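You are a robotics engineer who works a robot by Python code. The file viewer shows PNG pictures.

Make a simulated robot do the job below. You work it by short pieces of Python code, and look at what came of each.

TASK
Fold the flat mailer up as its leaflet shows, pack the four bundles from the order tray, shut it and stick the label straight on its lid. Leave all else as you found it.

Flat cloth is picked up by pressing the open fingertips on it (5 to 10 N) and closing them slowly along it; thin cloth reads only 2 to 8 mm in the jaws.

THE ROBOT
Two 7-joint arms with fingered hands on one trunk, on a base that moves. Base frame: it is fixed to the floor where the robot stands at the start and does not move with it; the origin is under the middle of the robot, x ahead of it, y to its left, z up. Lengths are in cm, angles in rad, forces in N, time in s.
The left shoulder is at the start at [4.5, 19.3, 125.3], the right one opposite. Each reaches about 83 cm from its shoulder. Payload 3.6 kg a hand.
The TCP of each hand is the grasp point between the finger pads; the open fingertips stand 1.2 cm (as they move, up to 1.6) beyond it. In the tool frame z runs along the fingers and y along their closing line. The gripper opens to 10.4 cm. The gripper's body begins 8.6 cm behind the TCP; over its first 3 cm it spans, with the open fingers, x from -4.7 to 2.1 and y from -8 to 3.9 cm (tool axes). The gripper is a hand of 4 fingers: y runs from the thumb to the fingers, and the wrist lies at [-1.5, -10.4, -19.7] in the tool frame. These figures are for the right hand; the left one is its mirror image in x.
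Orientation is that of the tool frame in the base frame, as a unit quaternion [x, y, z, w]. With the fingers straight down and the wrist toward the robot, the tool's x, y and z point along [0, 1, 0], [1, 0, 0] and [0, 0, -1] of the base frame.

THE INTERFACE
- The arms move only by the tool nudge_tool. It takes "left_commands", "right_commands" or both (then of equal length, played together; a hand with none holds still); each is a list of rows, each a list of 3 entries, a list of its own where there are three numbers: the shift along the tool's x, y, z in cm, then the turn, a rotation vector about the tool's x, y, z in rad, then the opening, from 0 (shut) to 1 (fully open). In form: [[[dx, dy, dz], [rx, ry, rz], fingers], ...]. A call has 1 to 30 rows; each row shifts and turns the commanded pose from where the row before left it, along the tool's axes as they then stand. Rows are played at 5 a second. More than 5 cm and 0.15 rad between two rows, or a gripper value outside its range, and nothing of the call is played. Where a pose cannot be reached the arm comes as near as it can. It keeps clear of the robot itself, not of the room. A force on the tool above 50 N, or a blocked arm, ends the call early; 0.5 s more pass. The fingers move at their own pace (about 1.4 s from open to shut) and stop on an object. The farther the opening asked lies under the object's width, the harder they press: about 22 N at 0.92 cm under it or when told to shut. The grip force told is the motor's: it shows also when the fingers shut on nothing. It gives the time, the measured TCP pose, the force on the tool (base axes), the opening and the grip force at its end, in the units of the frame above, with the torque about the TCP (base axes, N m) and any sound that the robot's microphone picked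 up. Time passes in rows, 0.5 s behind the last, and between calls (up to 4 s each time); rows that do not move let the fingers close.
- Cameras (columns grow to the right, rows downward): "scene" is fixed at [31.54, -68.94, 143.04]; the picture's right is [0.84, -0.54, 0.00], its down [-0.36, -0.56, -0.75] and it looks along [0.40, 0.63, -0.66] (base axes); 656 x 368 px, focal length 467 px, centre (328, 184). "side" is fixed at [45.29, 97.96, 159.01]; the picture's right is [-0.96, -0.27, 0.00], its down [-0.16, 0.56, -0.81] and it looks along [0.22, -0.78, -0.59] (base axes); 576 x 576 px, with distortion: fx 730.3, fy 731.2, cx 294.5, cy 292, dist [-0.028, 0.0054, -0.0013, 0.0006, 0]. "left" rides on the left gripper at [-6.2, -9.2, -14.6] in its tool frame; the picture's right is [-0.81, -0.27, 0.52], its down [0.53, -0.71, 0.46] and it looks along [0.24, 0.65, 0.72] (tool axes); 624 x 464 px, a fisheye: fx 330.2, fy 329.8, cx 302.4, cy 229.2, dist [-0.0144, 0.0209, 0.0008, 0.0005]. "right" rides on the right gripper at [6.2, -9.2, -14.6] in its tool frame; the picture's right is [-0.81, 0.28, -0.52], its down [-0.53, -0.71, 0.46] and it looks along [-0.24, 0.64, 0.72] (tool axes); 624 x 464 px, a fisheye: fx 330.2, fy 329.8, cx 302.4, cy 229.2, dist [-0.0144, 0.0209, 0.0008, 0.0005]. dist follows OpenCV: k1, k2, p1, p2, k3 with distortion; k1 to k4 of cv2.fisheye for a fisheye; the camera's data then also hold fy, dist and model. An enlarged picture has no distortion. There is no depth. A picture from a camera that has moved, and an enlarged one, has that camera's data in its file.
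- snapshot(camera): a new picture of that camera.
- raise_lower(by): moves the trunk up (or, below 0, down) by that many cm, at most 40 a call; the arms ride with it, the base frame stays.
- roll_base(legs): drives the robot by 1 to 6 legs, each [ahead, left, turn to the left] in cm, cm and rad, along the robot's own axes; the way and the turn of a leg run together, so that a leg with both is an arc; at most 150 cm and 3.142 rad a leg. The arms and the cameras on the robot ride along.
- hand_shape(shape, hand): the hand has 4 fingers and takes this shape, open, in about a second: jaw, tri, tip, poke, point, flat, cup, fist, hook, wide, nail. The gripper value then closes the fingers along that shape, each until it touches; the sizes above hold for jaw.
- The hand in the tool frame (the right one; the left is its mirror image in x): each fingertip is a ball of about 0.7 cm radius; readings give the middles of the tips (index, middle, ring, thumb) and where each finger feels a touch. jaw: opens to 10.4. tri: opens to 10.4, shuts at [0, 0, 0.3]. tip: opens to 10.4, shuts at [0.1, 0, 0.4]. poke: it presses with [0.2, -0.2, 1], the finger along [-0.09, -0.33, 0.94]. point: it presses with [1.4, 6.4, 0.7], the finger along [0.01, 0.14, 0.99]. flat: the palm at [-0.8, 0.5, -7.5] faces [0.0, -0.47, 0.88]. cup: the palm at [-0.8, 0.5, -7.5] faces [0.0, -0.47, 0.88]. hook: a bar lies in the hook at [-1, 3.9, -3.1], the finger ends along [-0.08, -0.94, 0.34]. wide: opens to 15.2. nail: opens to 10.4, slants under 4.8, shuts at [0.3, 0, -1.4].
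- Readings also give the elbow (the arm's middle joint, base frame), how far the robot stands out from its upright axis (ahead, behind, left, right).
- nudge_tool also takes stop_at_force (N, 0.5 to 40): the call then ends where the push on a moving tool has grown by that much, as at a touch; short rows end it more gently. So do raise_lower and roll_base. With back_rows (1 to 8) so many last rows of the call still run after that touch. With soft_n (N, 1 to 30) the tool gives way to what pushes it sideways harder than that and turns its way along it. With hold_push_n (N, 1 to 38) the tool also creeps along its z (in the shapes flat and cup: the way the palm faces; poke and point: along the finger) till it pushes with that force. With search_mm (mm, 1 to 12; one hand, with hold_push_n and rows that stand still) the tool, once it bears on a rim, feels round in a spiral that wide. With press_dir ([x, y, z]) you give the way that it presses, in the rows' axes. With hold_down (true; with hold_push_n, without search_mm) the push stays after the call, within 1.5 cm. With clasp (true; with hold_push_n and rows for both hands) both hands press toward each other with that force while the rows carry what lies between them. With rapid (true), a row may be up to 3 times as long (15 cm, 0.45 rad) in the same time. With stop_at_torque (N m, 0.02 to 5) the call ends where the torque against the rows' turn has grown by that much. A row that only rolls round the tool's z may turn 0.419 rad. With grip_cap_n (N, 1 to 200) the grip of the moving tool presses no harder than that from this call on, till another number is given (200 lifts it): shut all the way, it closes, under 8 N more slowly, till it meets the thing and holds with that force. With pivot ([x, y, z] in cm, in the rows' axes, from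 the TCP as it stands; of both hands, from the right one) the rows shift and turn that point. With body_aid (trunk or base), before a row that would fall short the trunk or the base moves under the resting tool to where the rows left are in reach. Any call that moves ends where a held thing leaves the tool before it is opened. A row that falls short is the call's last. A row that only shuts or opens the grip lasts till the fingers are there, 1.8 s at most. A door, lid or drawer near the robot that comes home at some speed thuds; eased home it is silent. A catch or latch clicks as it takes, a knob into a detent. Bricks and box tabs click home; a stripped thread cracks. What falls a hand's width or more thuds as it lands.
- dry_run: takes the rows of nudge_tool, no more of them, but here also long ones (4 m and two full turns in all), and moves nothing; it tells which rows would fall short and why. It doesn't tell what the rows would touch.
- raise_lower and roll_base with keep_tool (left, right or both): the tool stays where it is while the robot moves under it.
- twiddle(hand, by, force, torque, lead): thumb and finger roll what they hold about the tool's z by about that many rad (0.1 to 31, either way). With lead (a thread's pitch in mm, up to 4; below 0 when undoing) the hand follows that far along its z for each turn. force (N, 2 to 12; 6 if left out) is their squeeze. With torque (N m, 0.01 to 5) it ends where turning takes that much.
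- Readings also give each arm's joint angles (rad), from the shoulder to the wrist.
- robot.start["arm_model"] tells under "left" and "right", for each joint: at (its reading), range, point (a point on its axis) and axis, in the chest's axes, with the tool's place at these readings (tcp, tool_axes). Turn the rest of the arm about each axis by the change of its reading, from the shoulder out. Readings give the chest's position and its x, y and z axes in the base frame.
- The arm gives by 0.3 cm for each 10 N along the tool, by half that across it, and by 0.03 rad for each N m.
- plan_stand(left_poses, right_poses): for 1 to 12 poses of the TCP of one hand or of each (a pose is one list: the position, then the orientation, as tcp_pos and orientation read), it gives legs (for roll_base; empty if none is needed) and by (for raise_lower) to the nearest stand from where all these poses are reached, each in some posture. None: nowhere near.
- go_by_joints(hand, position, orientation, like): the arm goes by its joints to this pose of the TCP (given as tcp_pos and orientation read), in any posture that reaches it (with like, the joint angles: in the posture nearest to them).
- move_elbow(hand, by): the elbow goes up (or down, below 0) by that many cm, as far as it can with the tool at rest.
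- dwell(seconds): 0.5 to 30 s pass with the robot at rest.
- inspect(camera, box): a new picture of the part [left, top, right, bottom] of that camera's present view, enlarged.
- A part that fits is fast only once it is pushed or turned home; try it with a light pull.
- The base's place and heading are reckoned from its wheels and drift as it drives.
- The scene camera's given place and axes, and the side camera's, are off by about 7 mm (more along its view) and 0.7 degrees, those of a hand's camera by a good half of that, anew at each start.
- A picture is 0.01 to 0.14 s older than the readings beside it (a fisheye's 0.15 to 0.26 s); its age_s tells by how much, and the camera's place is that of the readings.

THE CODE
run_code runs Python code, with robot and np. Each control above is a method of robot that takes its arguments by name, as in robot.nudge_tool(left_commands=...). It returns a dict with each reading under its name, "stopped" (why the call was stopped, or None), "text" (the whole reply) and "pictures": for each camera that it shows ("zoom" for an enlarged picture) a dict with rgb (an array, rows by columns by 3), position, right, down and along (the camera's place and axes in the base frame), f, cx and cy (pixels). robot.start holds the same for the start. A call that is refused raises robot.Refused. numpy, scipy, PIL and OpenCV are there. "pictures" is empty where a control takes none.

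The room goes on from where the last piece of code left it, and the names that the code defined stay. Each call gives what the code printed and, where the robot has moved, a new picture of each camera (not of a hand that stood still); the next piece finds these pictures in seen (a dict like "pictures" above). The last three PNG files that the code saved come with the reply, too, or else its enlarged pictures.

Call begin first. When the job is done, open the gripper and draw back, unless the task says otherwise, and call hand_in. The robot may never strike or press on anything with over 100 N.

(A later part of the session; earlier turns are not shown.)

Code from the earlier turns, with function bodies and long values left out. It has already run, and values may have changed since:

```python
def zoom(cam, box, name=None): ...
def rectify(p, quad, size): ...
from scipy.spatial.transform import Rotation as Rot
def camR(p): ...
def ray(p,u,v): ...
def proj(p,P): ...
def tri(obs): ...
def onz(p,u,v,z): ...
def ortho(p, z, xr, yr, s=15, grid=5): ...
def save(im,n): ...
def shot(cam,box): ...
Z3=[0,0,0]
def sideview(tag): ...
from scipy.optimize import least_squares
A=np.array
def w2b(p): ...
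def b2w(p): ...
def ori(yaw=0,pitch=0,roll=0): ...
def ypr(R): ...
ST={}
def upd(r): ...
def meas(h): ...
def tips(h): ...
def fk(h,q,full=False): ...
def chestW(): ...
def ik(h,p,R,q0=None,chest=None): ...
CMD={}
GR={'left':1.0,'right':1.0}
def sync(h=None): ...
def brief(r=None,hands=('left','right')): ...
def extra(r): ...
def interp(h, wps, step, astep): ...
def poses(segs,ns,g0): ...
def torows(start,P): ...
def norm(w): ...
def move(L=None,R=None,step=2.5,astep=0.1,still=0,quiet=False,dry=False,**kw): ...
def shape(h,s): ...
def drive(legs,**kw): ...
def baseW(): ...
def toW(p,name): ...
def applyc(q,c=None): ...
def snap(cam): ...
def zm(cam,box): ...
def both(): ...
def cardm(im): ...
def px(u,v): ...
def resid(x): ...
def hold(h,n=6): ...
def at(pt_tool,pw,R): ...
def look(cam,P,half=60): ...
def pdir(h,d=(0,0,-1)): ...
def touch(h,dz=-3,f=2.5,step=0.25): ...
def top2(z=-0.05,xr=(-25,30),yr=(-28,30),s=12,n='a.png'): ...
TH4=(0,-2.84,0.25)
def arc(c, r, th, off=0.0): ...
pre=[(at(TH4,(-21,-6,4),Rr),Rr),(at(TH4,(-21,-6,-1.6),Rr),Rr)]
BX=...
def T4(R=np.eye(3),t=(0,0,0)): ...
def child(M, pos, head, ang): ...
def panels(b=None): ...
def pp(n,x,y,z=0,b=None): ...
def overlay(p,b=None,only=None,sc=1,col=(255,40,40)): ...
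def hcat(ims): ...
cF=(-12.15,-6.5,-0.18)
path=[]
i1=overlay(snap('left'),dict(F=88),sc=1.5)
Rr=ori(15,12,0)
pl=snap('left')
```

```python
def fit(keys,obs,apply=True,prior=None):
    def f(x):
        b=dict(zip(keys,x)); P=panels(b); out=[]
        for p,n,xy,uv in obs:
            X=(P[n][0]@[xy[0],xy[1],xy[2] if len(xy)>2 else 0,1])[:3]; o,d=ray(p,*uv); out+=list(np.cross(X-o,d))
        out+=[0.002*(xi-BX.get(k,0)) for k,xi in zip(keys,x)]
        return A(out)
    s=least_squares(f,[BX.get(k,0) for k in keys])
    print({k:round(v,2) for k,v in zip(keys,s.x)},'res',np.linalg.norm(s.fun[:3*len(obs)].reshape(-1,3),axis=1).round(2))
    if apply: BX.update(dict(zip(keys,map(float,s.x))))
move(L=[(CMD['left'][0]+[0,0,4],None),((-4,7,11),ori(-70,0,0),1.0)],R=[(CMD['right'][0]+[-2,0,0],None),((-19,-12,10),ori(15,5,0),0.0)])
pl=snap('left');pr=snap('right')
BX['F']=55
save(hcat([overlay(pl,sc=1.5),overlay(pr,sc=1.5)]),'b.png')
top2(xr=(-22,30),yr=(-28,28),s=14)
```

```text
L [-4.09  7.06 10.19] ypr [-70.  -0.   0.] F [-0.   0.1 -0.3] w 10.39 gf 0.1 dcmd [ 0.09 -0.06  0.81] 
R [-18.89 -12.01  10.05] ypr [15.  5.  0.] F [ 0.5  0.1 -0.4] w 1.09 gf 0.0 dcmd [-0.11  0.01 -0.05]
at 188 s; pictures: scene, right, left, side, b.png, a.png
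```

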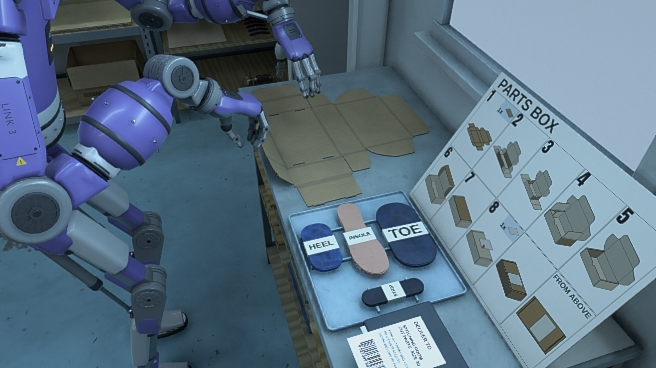

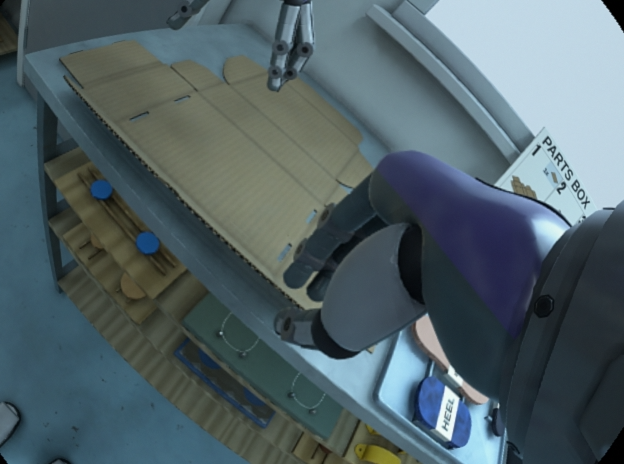

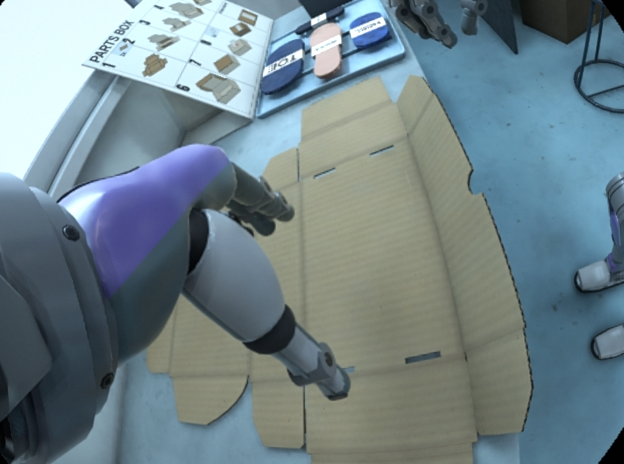

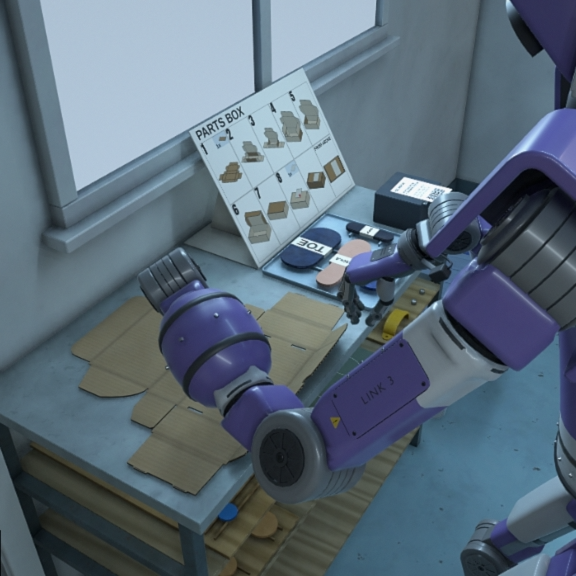

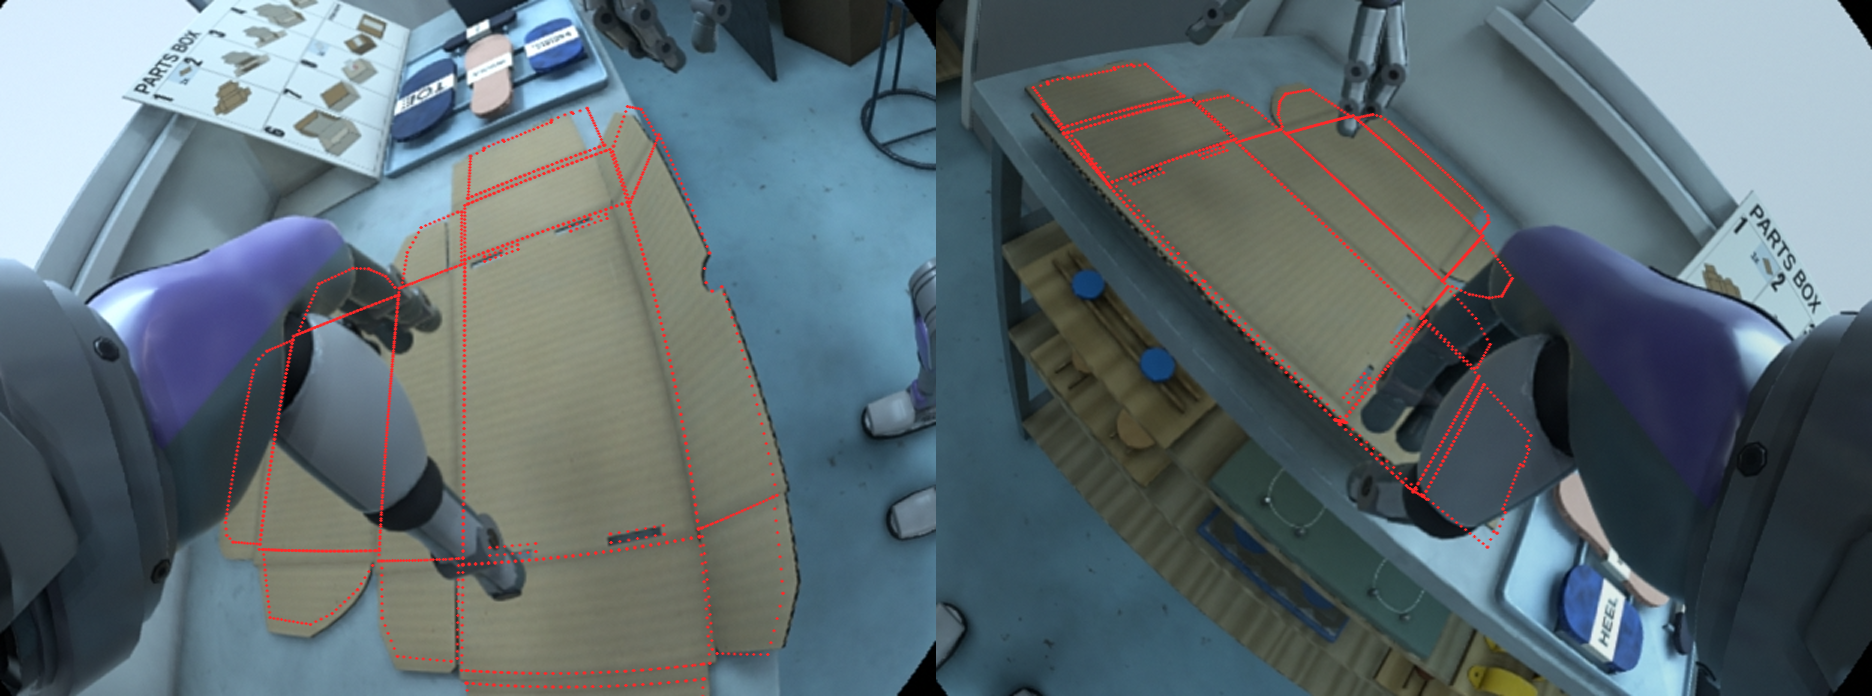

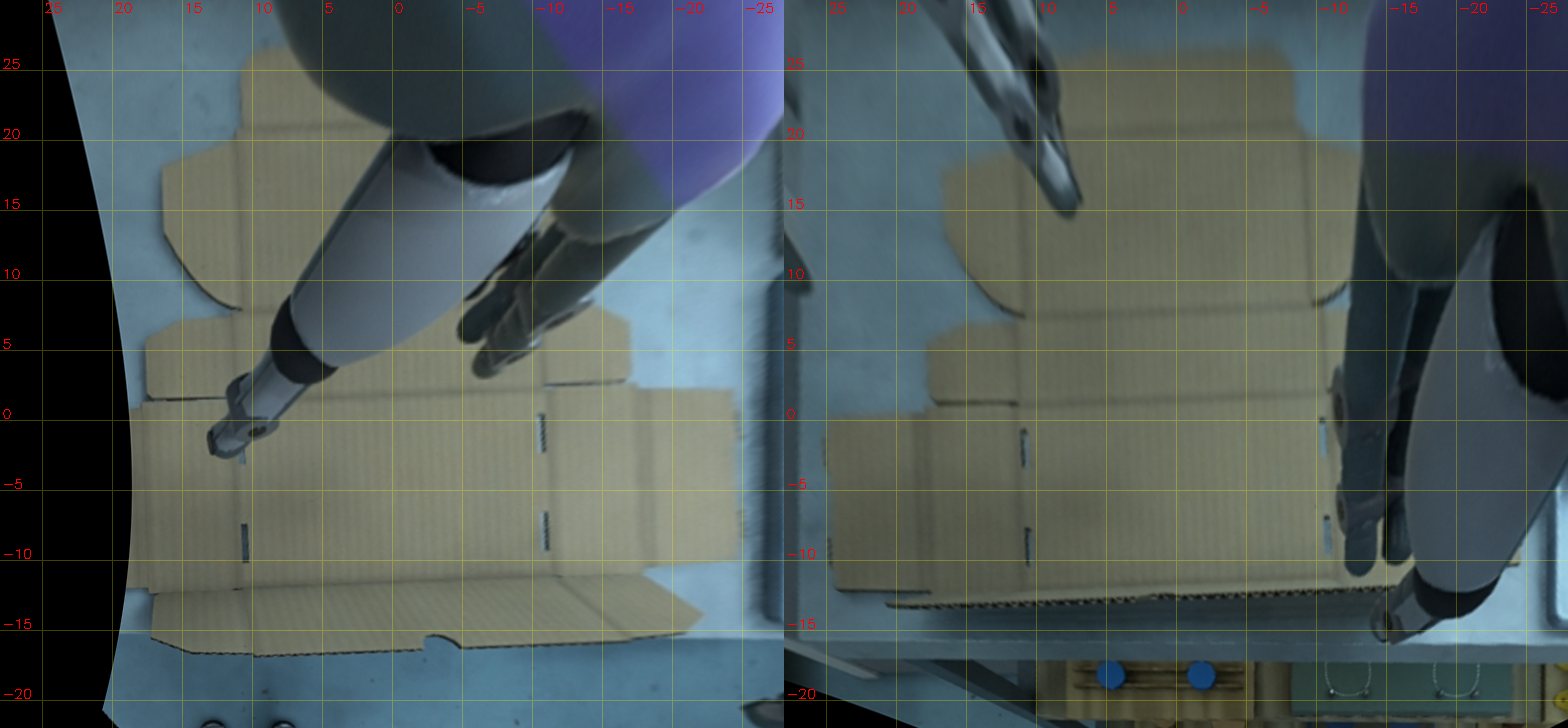

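```python
BX.update(u=-4.8,v=0.0,yaw=2.3,F=50)
_move=move
def move(L=None,R=None,keep=False,**kw):
    for h,w in(('left',L),('right',R)):
        if w is not None and not keep and h+'_touch' not in ST and np.linalg.norm(ST.get(h+'_mean force',ST[h+'_contact_force']))<1.8:
            p,Rm=meas(h)
            if np.linalg.norm(p-CMD[h][0])>0.2 or np.linalg.norm(Rot.from_matrix(Rm.T@CMD[h][1]).as_rotvec())>0.012:
                old=CMD[h]; CMD[h]=(p,Rm)
    return _move(L=L,R=R,**kw)
move(L=((-2.8,0.3,4),ori(-85,0,0),1.0),R=((-24,-12,9),ori(25,10,0),1.0))
touch('left',-3.4); hold('left',15)
shape('right','flat'); print(ST['right_fingertips'])
MF=(-1.13,10.18,-1.5)
def wallpt(n,key,th,r,y=0,off=-0.95): return pp(n,r,y,off,{key:th})
path=[]
for th,pt in [(35,15),(50,15),(70,15),(90,12),(105,8),(115,5),(125,2)]:
    Rr=ori(28,pt,0); path.append((at(MF,wallpt('F','F',th,5.0,2.0),Rr),Rr))
move(R=path,dry=True)
for p,Rr in path[::3]:
    q,e,pts=ik('right',p,Rr); print(q,round(e,2),pts[3],pts[5])
```

```text
L [-2.67  0.34  4.07] ypr [-85.  -0.   0.] F [ 0.1 -0.1  0.6] w 10.39 gf 0.0 dcmd [-0.13 -0.04 -0.07] 
R [-23.91 -12.01   9.06] ypr [25. 10. -0.] F [0.1 0.  0.6] w 9.86 gf 0.1 dcmd [-0.09  0.01 -0.06] 
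  >> stopped in row 14 (left hand): the force on the tool changed by as much as was asked; the commanded pose now lies on the row's line, as far along as the tool got
STOPPED: stopped in row 14 (left hand): the force on the tool changed by as much as was asked; the commanded pose now lies on the row's line, as far along as the tool got
L [-2.74  0.53  1.19] ypr [-85.  -0.   0.] F [-0.5  0.4  0.8] w 10.39 gf 0.0 dcmd [0. 0. 0.] {'touch': [None, [0.67, 6.17, 1.22], None, None]}
L [-2.7   0.31  0.98] ypr [-85.   1.   1.] F [-1.6  2.5 11.7] w 9.76 gf 0.1 dcmd [0. 0. 0.] {'touch': [None, [0.78, 6.11, 1.08], None, [0.06, -6.0, 0.79]]}
[[1.13, 9.27, -2.12], [-0.97, 10.25, -1.47], [-3.2, 9.19, -1.81], [4.78, 5.16, -4.44]]
every row is in reach
right fingertips at the last pose, as now bent (base frame): [[70.7, 14.4, 81.4], [72.0, 12.5, 81.0], [71.5, 10.1, 81.1], [65.6, 17.0, 83.5]]
[-0.11  0.39 -0.52  2.   -0.13 -0.53  0.26] 0.0 [-60.56 -30.46  21.28] [-37.58 -14.34  14.17]
[ 0.03  0.41 -0.55  2.08 -0.02 -0.76  0.25] 0.0 [-56.41 -31.2   20.32] [-33.3  -13.88  18.35]
[ 0.23  0.37 -0.57  2.07  0.12 -1.1   0.21] 0.0 [-50.75 -29.99  19.19] [-27.86 -12.48  21.95]
at 195 s; pictures: scene, right, left, side
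```

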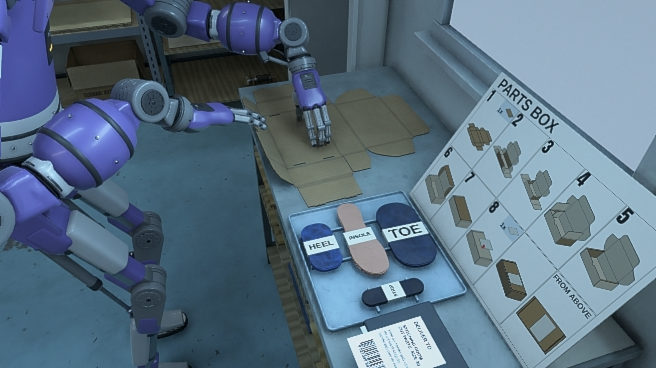

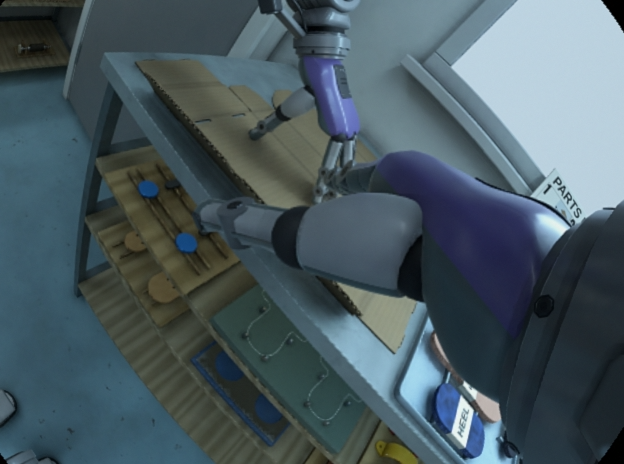

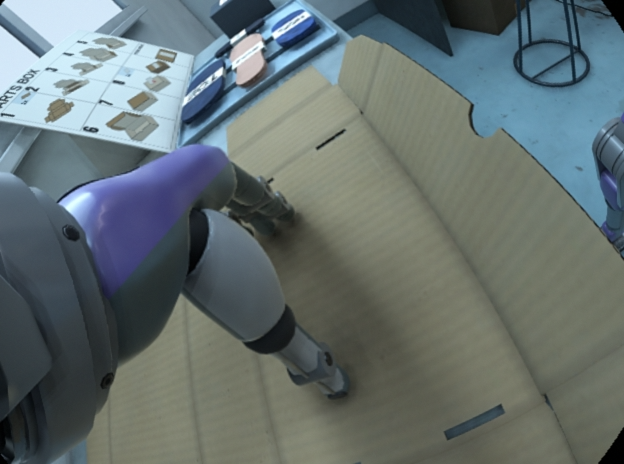

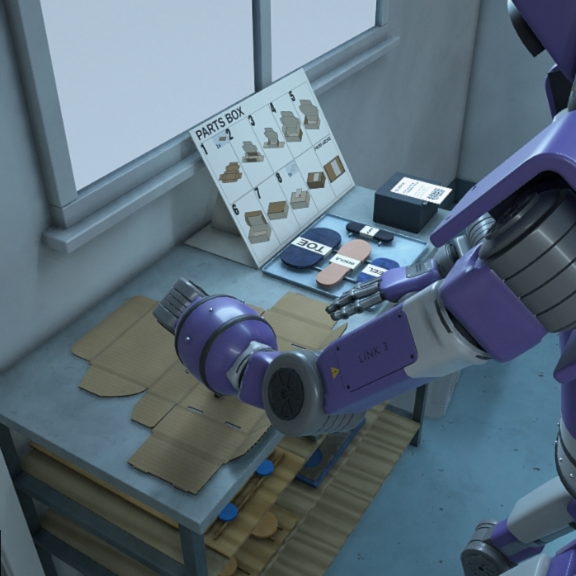

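```python
Rr=path[0][1]
move(R=[(at(MF,(-19,-3,9),Rr),Rr),(at(MF,(-18.5,-2.5,2),Rr),Rr),path[0]],step=2)
for w in [path[1:3],path[3],path[4],path[5],path[6]]:
    r=move(R=w,step=0.6,astep=0.05,stop_at_force=14,still=3)
    if r['stopped']: break
p1=snap('left')
move(R=[path[4],path[3],path[2]],step=0.8,still=4)
p2=snap('left')
save(hcat([overlay(p1,dict(F=125),sc=1.5),overlay(p2,dict(F=90),sc=1.5)]),'b.png')
```

```text
R [-24.83  -5.81  -1.98] ypr [28. 15. -0.] F [-0.4  0.1  0.1] w 0.0 gf 0.1 dcmd [-0.05 -0.07 -0.19] 
R [-22.82  -5.89  -0.02] ypr [28. 15.  0.] F [-2.6  0.1 -2.5] w 0.0 gf 0.1 dcmd [-0.02  0.08  0.13] {'touch': [None, None, [-3.49, 10.35, -2.3], None]}
R [-21.53  -5.84   1.05] ypr [28. 12.  0.] F [-3.4  0.2 -2.3] w 0.0 gf 0.0 dcmd [0.17 0.   0.19] {'touch': [None, None, [-3.76, 10.49, -2.4], None]}
R [-20.13  -6.03   2.05] ypr [28.  8.  0.] F [-3.1 -1.1  1.2] w 0.0 gf 0.0 dcmd [-0.1   0.14 -0.06] {'touch': [None, [-1.43, 11.29, -1.88], [-3.36, 10.46, -2.34], None]}
R [-19.48  -5.95   2.33] ypr [28.  6. -0.] F [-2.6 -0.2  1.8] w 0.0 gf 0.0 dcmd [-0.    0.03  0.04] {'touch': [None, [-1.41, 11.55, -2.08], None, None]}
R [-18.69  -6.1    2.74] ypr [29.  3.  0.] F [-2.5 -0.1  1.9] w 0.0 gf 0.0 dcmd [-0.05  0.16 -0.13] {'touch': [None, [-1.4, 11.21, -1.79], None, None]}
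R [-22.7   -5.83   0.02] ypr [28. 15.  0.] F [-0.2 -0.1 -0.1] w 0.0 gf 0.0 dcmd [-0.14  0.03  0.09]
at 212 s; pictures: scene, right, left, side, b.png
```

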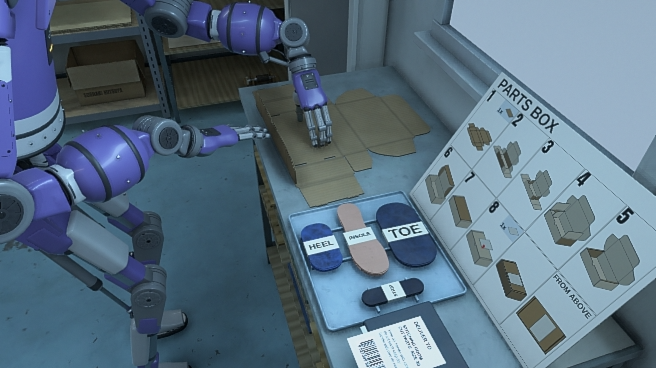

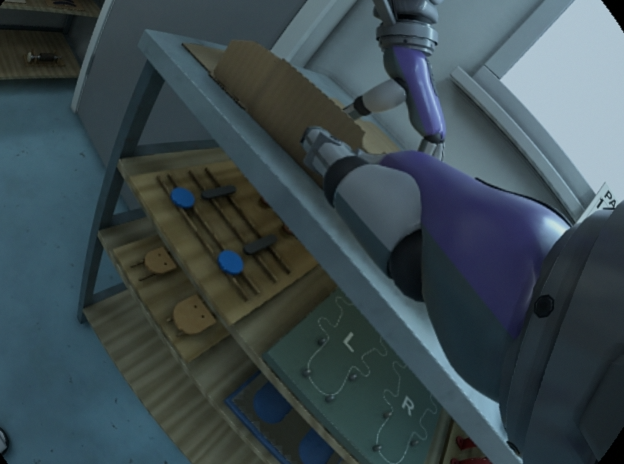

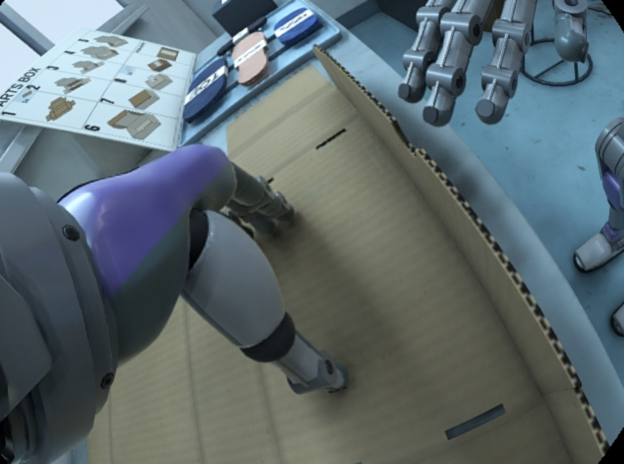

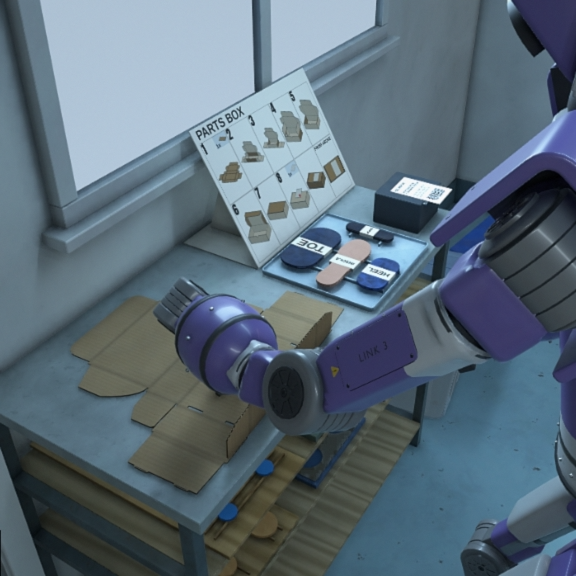

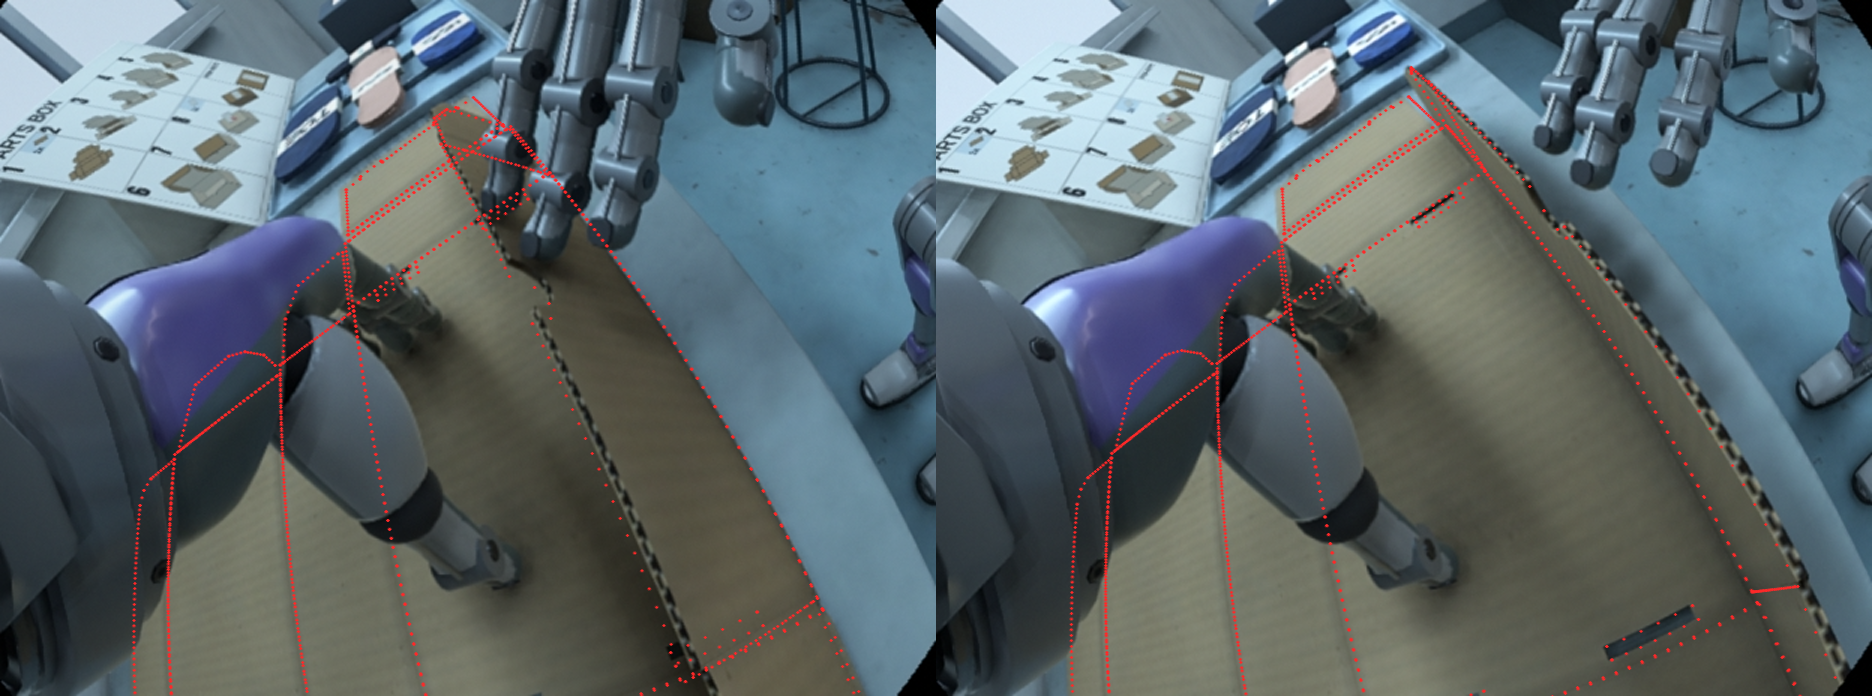

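```python
BX['F']=89
move(R=[(CMD['right'][0]+[-2,-1,3],None),((-24,-10,12),ori(15,5,0))],L=[(CMD['left'][0]+[0,0,4],None),((-4,12,14),ori(-60,0,0))])
shape('right','jaw')
IFL=(-1.17,9.57,-2.28)
cp,cR=chestW(); print(cp)
b=dict(v=15.5,yaw=0)
for bu,bv,dz in [(-46,16,0),(-46,16,-8),(-46,22,-8),(-42,20,-8)]:
  ch=(A([bu+2.7+(-dz)*0.3,bv,49.6+dz]),cR); print('--',bu,bv,dz)
  for yaw in (-70,-95):
    for th in (0,60,125):
        Rr=ori(yaw,20,0); p=at(IFL,pp('lid',5,12,-0.9,{**b,'B':th}),Rr)
        q,e,pts=ik('left',p,Rr,chest=ch); print(yaw,th,q,round(e,2),pts[3],pts[5])
```

```text
L [-3.85 11.86 13.47] ypr [-60.  -2.   0.] F [-0.3  0.6  0.1] w 9.95 gf 0.0 dcmd [-0.15  0.14  0.53] 
R [-23.66 -10.08  11.75] ypr [16.  5.  0.] F [1.  0.1 0.5] w 0.0 gf 0.2 dcmd [-0.34  0.08  0.25] 
[-51.75  -0.75  49.41]
-- -46 16 0
-70 0 [ 1.12  0.28 -0.36  0.2   1.66 -1.11 -2.05] 4.15 [-18.1   42.84  29.34] [ 3.4  49.84 11.26]
-70 60 [ 0.81  0.39 -0.1   0.99  1.4  -1.33 -1.54] 0.0 [-25.64  46.81  24.4 ] [ 2.31 51.68 18.71]
-70 125 [ 0.33  0.47  0.04  1.58  1.44 -1.32 -1.38] 0.0 [-38.65  49.52  21.16] [-9.86 51.69 19.14]
-95 0 [ 1.23  0.29 -0.75  0.19  1.81 -1.28 -2.18] 10.86 [-16.22  42.03  31.47] [ 6.99 48.28 15.34]
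-95 60 [ 1.32  0.31 -0.56  0.2   1.62 -1.52 -2.09] 3.36 [-14.89  43.34  34.21] [ 9.55 50.81 20.62]
-95 125 [ 0.75  0.46 -0.16  1.09  1.47 -1.65 -1.73] 0.0 [-27.37  48.57  24.25] [ 0.92 51.94 19.14]
-- -46 16 -8
-70 0 [ 0.97  0.33 -0.1   0.65  1.37 -1.31 -1.73] 0.01 [-19.03  45.1   18.83] [ 7.18 51.68  8.47]
-70 60 [ 0.7   0.49 -0.06  1.4   1.42 -1.4  -1.24] 0.0 [-26.44  49.64  16.07] [ 2.31 51.69 18.7 ]
-70 125 [ 0.25  0.51  0.16  1.89  1.45 -1.42 -1.13] 0.0 [-38.29  50.9   13.8 ] [-9.86 51.69 19.14]
-95 0 [ 1.31  0.3  -0.58  0.19  1.63 -1.45 -2.1 ] 5.89 [-12.59  42.9   25.81] [11.76 49.97 11.85]
-95 60 [ 1.21  0.37 -0.21  0.61  1.36 -1.74 -1.8 ] 0.01 [-14.66  45.75  24.14] [13.09 51.94 18.71]
-95 125 [ 0.65  0.55 -0.09  1.47  1.57 -1.72 -1.45] 0.0 [-27.87  51.18  16.32] [ 0.92 51.94 19.14]
-- -46 22 -8
-70 0 [ 0.9   0.27 -0.16  0.82  1.34 -1.23 -1.59] 0.0 [-20.37  48.96  16.9 ] [ 7.18 51.68  8.47]
-70 60 [ 0.69  0.43 -0.16  1.49  1.35 -1.31 -1.12] 0.0 [-26.33  53.76  15.12] [ 2.31 51.69 18.7 ]
-70 125 [ 0.27  0.51 -0.01  1.98  1.36 -1.28 -1.  ] 0.0 [-37.85  56.45  13.55] [-9.86 51.69 19.14]
-95 0 [ 1.31  0.21 -0.55  0.19  1.58 -1.4  -2.06] 4.91 [-12.12  46.18  25.51] [12.67 50.73 11.27]
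-95 60 [ 1.13  0.3  -0.24  0.8   1.37 -1.67 -1.65] 0.0 [-15.6   49.73  21.82] [13.09 51.94 18.71]
-95 125 [ 0.65  0.48 -0.18  1.57  1.52 -1.63 -1.34] 0.0 [-27.58  55.22  15.29] [ 0.92 51.94 19.14]
-- -42 20 -8
-70 0 [ 0.73  0.34 -0.13  1.07  1.37 -1.25 -1.51] 0.0 [-20.97  49.28  14.74] [ 7.18 51.69  8.47]
-70 60 [ 0.55  0.48 -0.08  1.64  1.39 -1.33 -1.11] 0.0 [-26.25  53.52  14.43] [ 2.31 51.69 18.7 ]
-70 125 [ 0.11  0.49  0.13  2.08  1.39 -1.34 -1.06] 0.0 [-38.15  54.19  13.58] [-9.86 51.69 19.14]
-95 0 [ 1.27  0.25 -0.48  0.2   1.54 -1.47 -2.09] 2.48 [-8.8  45.49 24.83] [15.37 51.23  9.97]
-95 60 [ 0.95  0.39 -0.21  1.08  1.45 -1.69 -1.55] 0.0 [-15.82  50.61  18.86] [13.09 51.94 18.71]
-95 125 [ 0.51  0.54 -0.1   1.71  1.56 -1.63 -1.33] 0.0 [-27.54  55.07  14.92] [ 0.92 51.94 19.14]
at 218 s; pictures: scene, right, left, side
```

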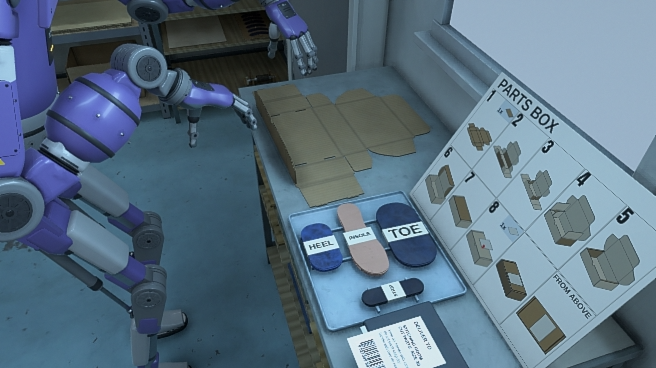

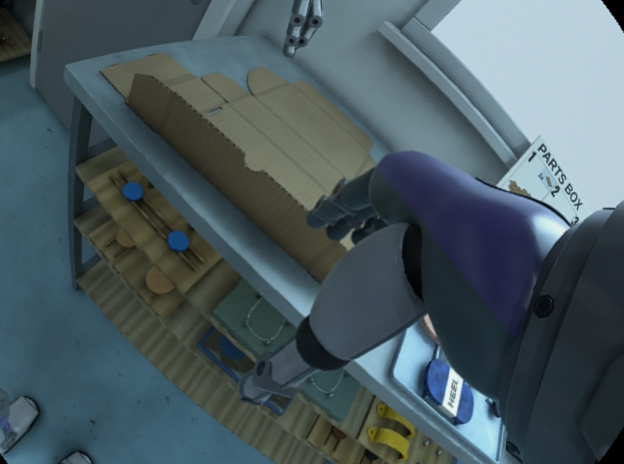

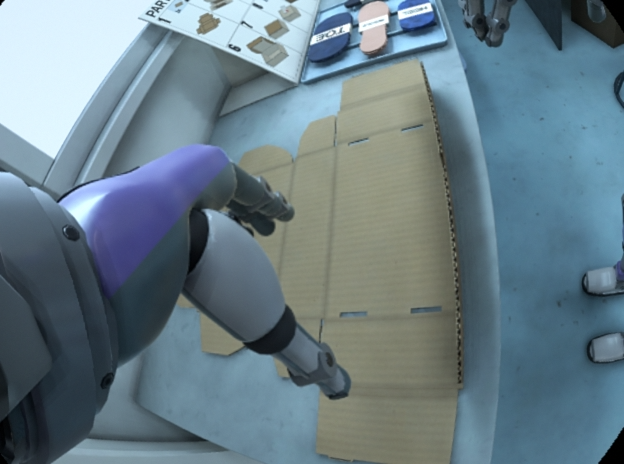

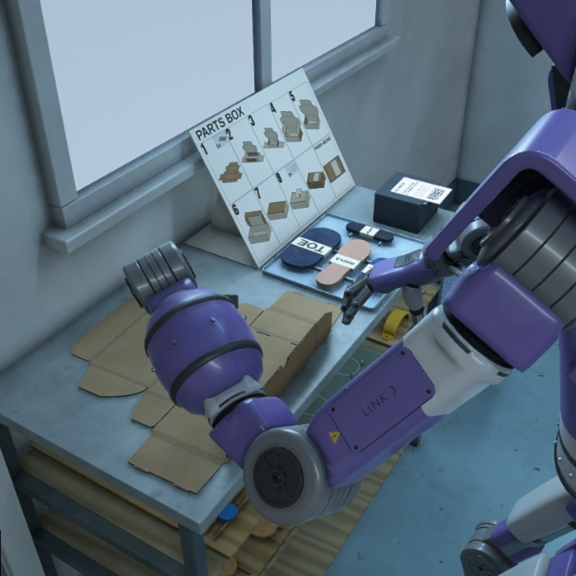

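```python
move(R=[((-22,-10,15),ori(10,0,0),0.45),((-14,-6,15),ori(5,0,0))],L=((-8,16,18),ori(-45,0,0)))
drive([[7,12,0]],keep_tool='right'); print(baseW())
move(R=((-11.3,-3.5,12),ori(2.3,0,0)),still=2)
pl=snap('left');pr=snap('right')
save(hcat([overlay(pl,sc=1.5),overlay(pr,sc=1.5)]),'b.png')
```

```text
Traceback (most recent call last):
  File "code30", line 2, in <module>
    move(R=[((-22,-10,15),ori(10,0,0),0.45),((-14,-6,15),ori(5,0,0))],L=((-8,16,18),ori(-45,0,0)))
    ~~~~^^^^^^^^^^^^^^^^^^^^^^^^^^^^^^^^^^^^^^^^^^^^^^^^^^^^^^^^^^^^^^^^^^^^^^^^^^^^^^^^^^^^^^^^^^
  File "code27", line 10, in move
    return _move(L=L,R=R,**kw)
  File "code9", line 43, in move
    ns=np.max([[s[5] for s in segs[h]] for h in W],0)
ValueError: setting an array element with a sequence. The requested array has an inhomogeneous shape after 1 dimensions. The detected shape was (2,) + inhomogeneous part.
at 218 s; pictures: none, as the robot has not moved
```

```python
move(R=[((-22,-10,15),ori(10,0,0),0.45),((-14,-6,15),ori(5,0,0))],L=[((-6,14,16),ori(-50,0,0)),((-8,16,18),ori(-45,0,0))])
drive([[7,12,0]],keep_tool='right'); print(baseW())
move(R=((-11.3,-3.5,12),ori(2.3,0,0)),still=2)
pl=snap('left');pr=snap('right')
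save(hcat([overlay(pl,sc=1.5),overlay(pr,sc=1.5)]),'b.png')
```

```text
>> right hand out of reach, approached as far as the arm can: row 1 (row 1: joint 4 at its end (1 is at the shoulder); short by 1.6 cm and 0.052 rad)
L [-4.96 12.94 14.71] ypr [-55.  -1.   0.] F [-0.7 -0.1 -0.1] w 9.95 gf 0.0 dcmd [-3.04  3.06  3.29] 
R [-23.59 -10.09  11.95] ypr [15.  4.  0.] F [-0.1  1.1  0.2] w 6.89 gf 0.1 dcmd [9.59 4.09 3.05] 
  >> cut short: leg 1
[28.94, 25.31, -0.27] None
(array([-54.11,  -0.98]), -0.003500000000000003)
R [-11.24  -3.53  11.91] ypr [ 2. -0.  0.] F [ 0.5  0.5 -0. ] w 4.6 gf 0.1 dcmd [-0.06  0.03  0.09]
at 224 s; pictures: scene, right, left, side, b.png
```

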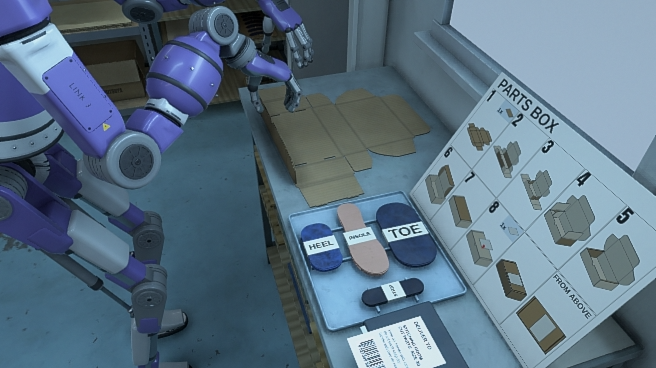

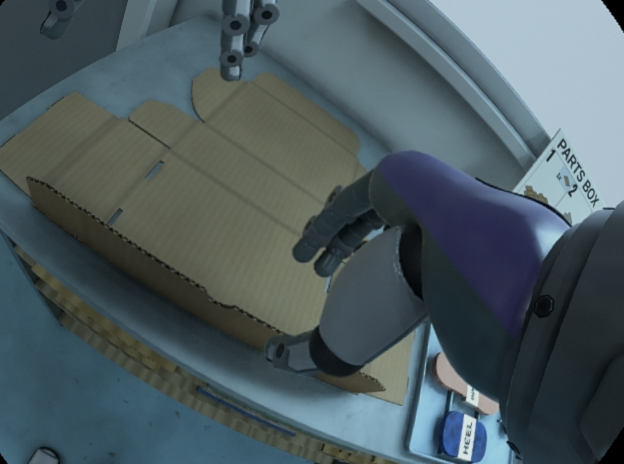

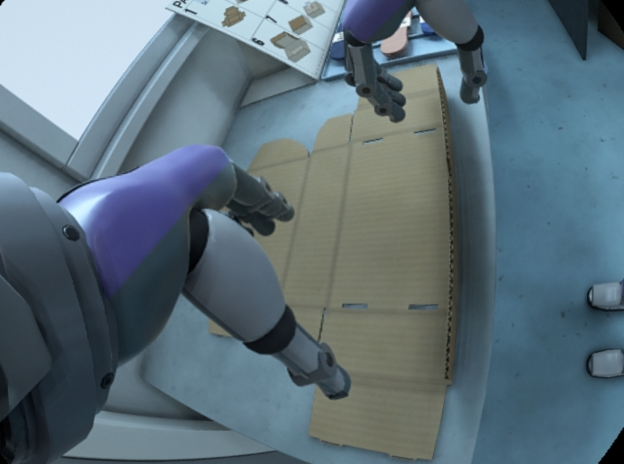

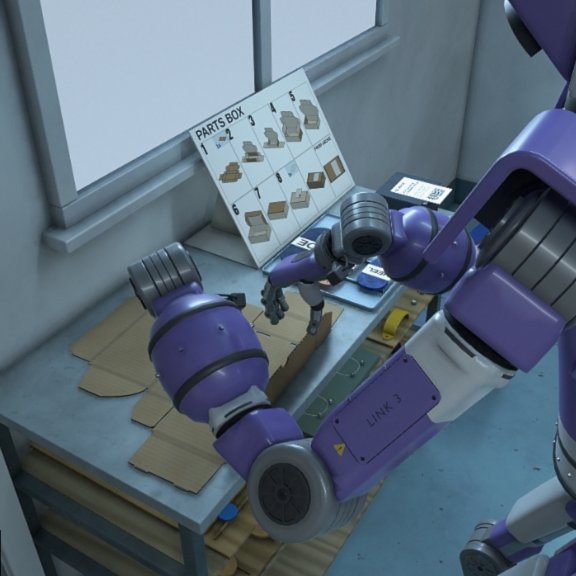

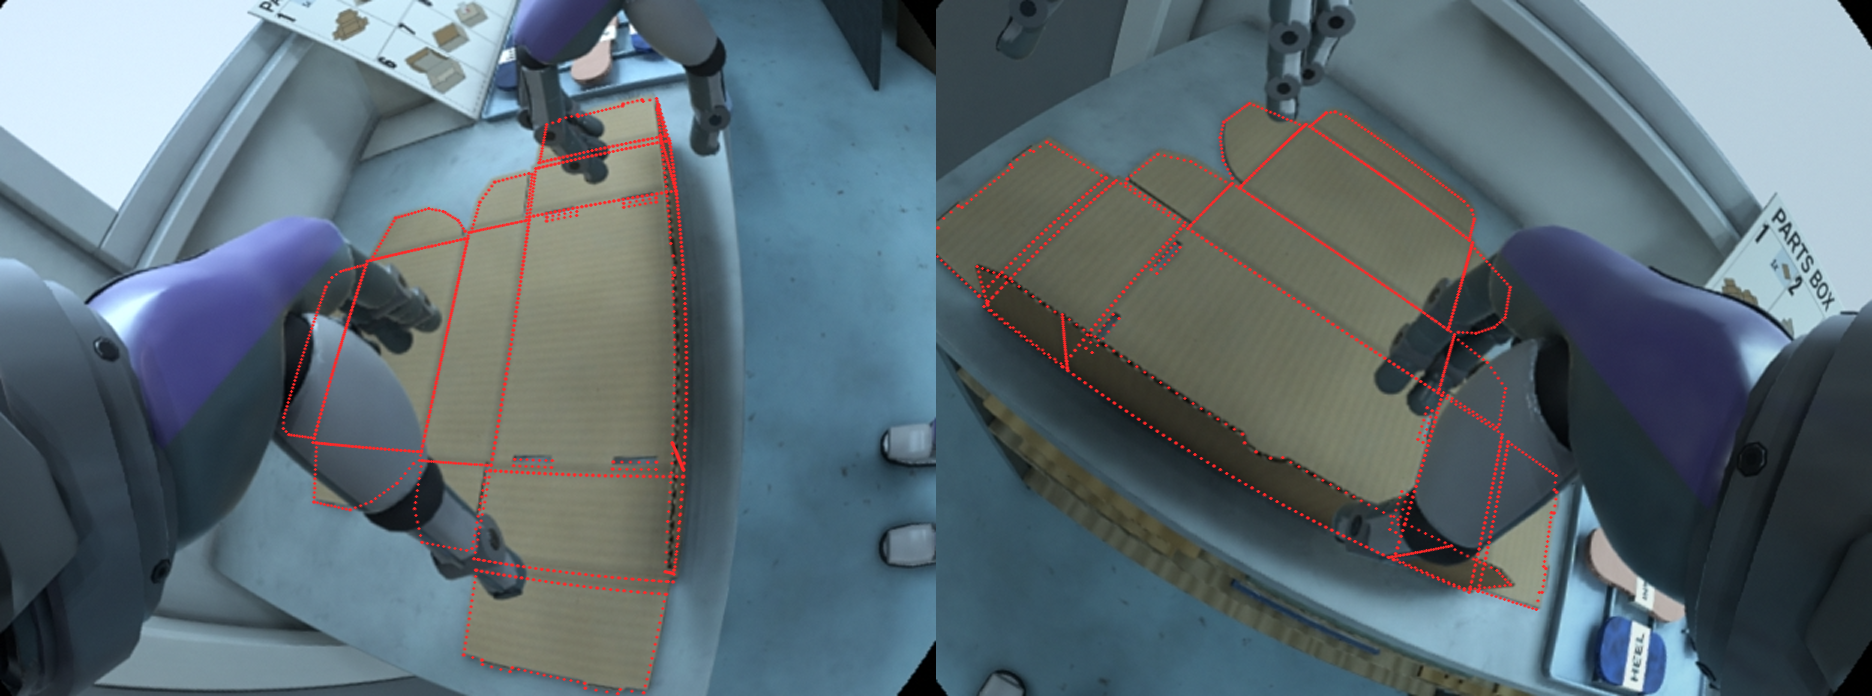

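```python
class Halt(Exception): pass
_extra=extra
def extra(r):
    _extra(r)
    if 'out of reach' in r['text'] or 'cut short' in r['text']:
        sync(); raise Halt('fell short')
def grip(h,g,cap=None,n=2):
    kw={} if cap is None else dict(grip_cap_n=cap)
    r=upd(robot.nudge_tool(**{h+'_commands':[[Z3,Z3,g]]*n},**kw)); GR[h]=g; extra(r); brief(hands=[h]); return r
move(L=((-10,34,16),ori(-45,0,0)))
move(R=((-11.3,-3.5,3.6),ori(2.3,0,0)),step=1,stop_at_force=5)
grip('right',0,cap=12)
move(R=((-11.6,12.3,3.65),ori(0,0,0)),step=0.8,stop_at_force=8)
BX.update(u=-5.0,v=15.8,yaw=0)
pl=snap('left');pr=snap('right')
save(hcat([overlay(pl,sc=1.5),overlay(pr,sc=1.5)]),'b.png')
```

```text
L [-10.1   34.3   16.13] ypr [-45.   0.   0.] F [ 0.5 -0.6 -0.6] w 9.95 gf 0.0 dcmd [ 0.1  -0.3  -0.13] 
R [-11.31  -3.5    3.63] ypr [ 2. -0.  0.] F [-0.5 -0.  -0.4] w 4.6 gf 0.1 dcmd [ 0.01  0.   -0.03] 
R [-11.3   -3.49   3.64] ypr [ 3. -0.  0.] F [-0.1  0.1  0.1] w 0.0 gf 11.7 dcmd [ 0.   -0.01 -0.04] {'touch': [[0.71, -0.16, 0.43], [-0.97, -0.18, 0.43], [-2.88, -0.27, 0.17], [0.17, -0.53, 0.3]]}
R [-11.39  12.34   3.43] ypr [0. 0. 0.] F [ 0.9  0.2 -0.9] w 0.0 gf 12.2 dcmd [-0.21 -0.04  0.22] {'touch': [[0.62, -0.03, 0.54], [-0.9, -0.29, 0.58], [-2.61, -0.72, 0.13], [0.06, -0.45, 0.3]]}
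at 239 s; pictures: scene, right, left, side, b.png
```

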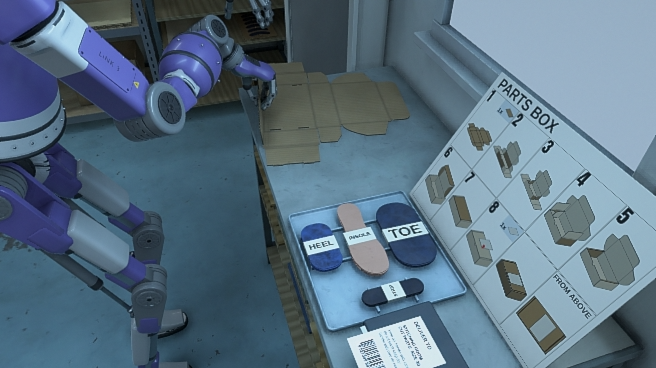

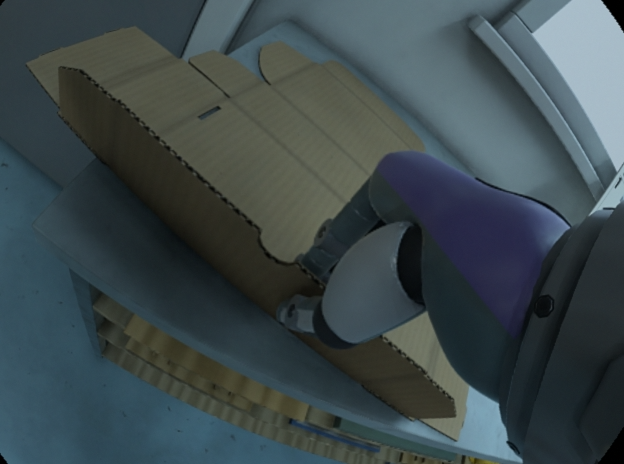

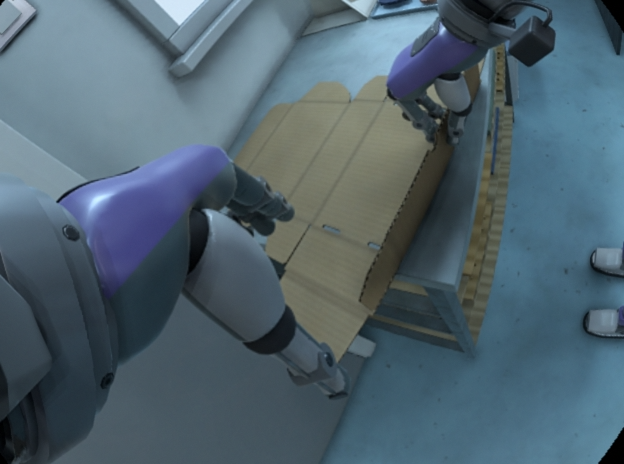

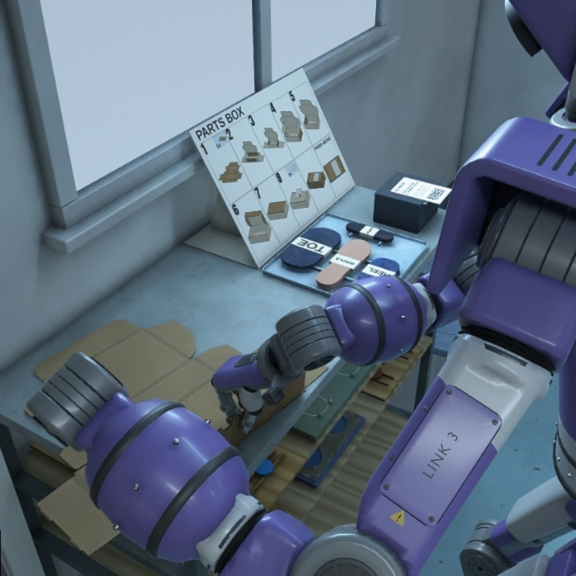

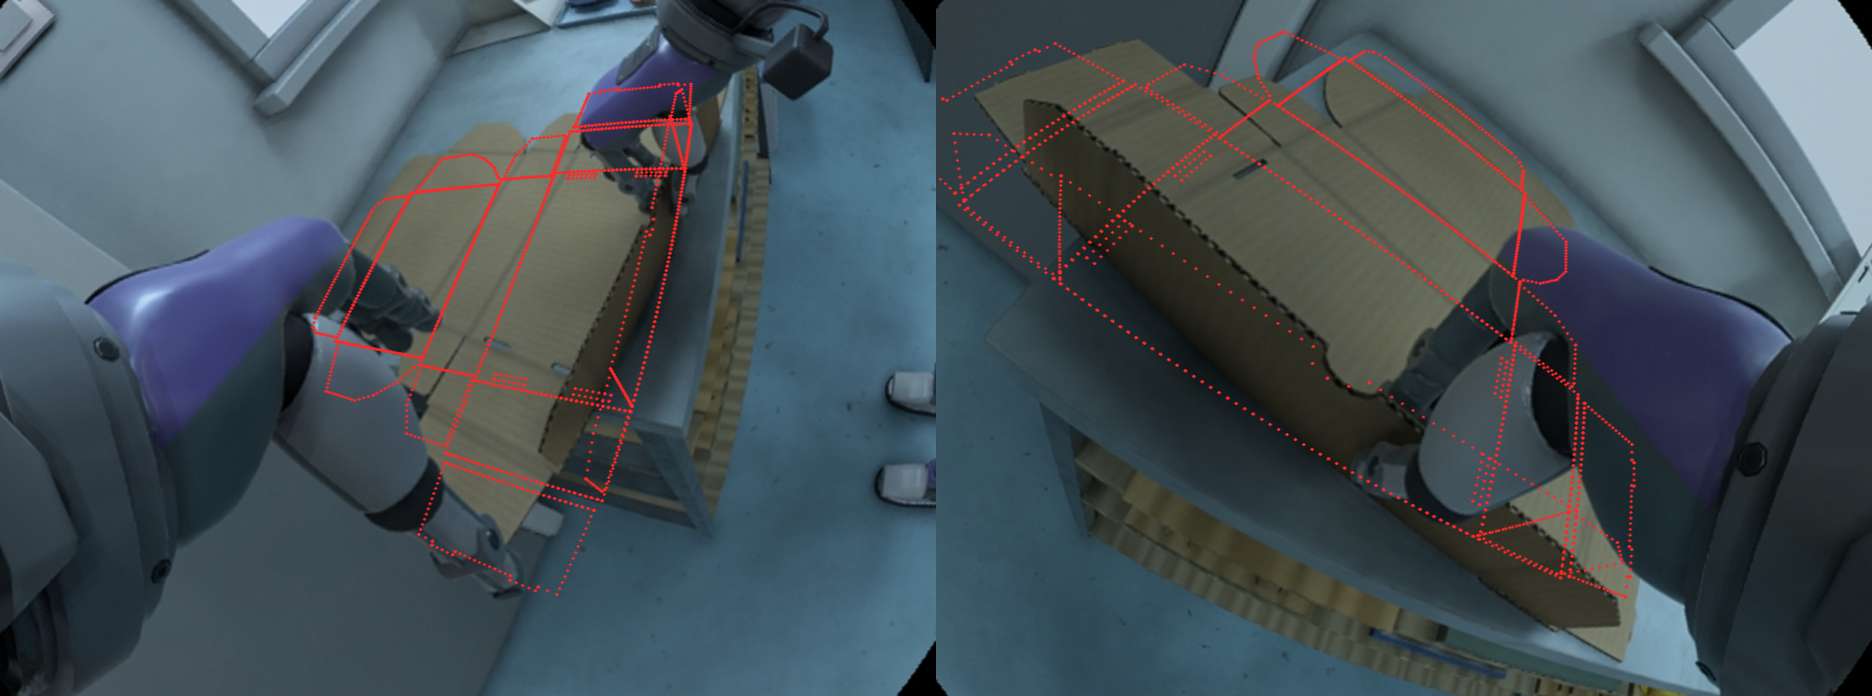

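```python
move(R=((-11.8,12.5,3.55),ori(19,0,0)),step=0.5,astep=0.04,stop_at_force=8,still=3)
move(R=((-11.8,12.5,3.55),ori(9,0,0)),step=0.5,astep=0.04,stop_at_force=8,still=3)
pl=snap('left');pr=snap('right')
save(hcat([overlay(pl,sc=1.5),overlay(pr,sc=1.5)]),'b.png')
```

```text
R [-11.61  12.45   3.52] ypr [19.  0. -0.] F [-0.  -0.8  2.6] w 0.0 gf 11.9 dcmd [-0.19  0.05  0.03] {'touch': [[0.68, 0.12, 0.47], [-0.92, -0.47, 0.28], None, [-0.07, -0.47, 0.29]]}
R [-11.94  12.58   3.44] ypr [ 9.  0. -0.] F [ 0.6 -0.6  2.7] w 0.0 gf 11.2 dcmd [ 0.14 -0.08  0.11] {'touch': [[0.61, 0.03, 0.47], [-0.94, -0.28, 0.44], [-2.66, -0.62, 0.05], [-0.11, -0.5, 0.29]]}
at 243 s; pictures: scene, right, side, b.png
```

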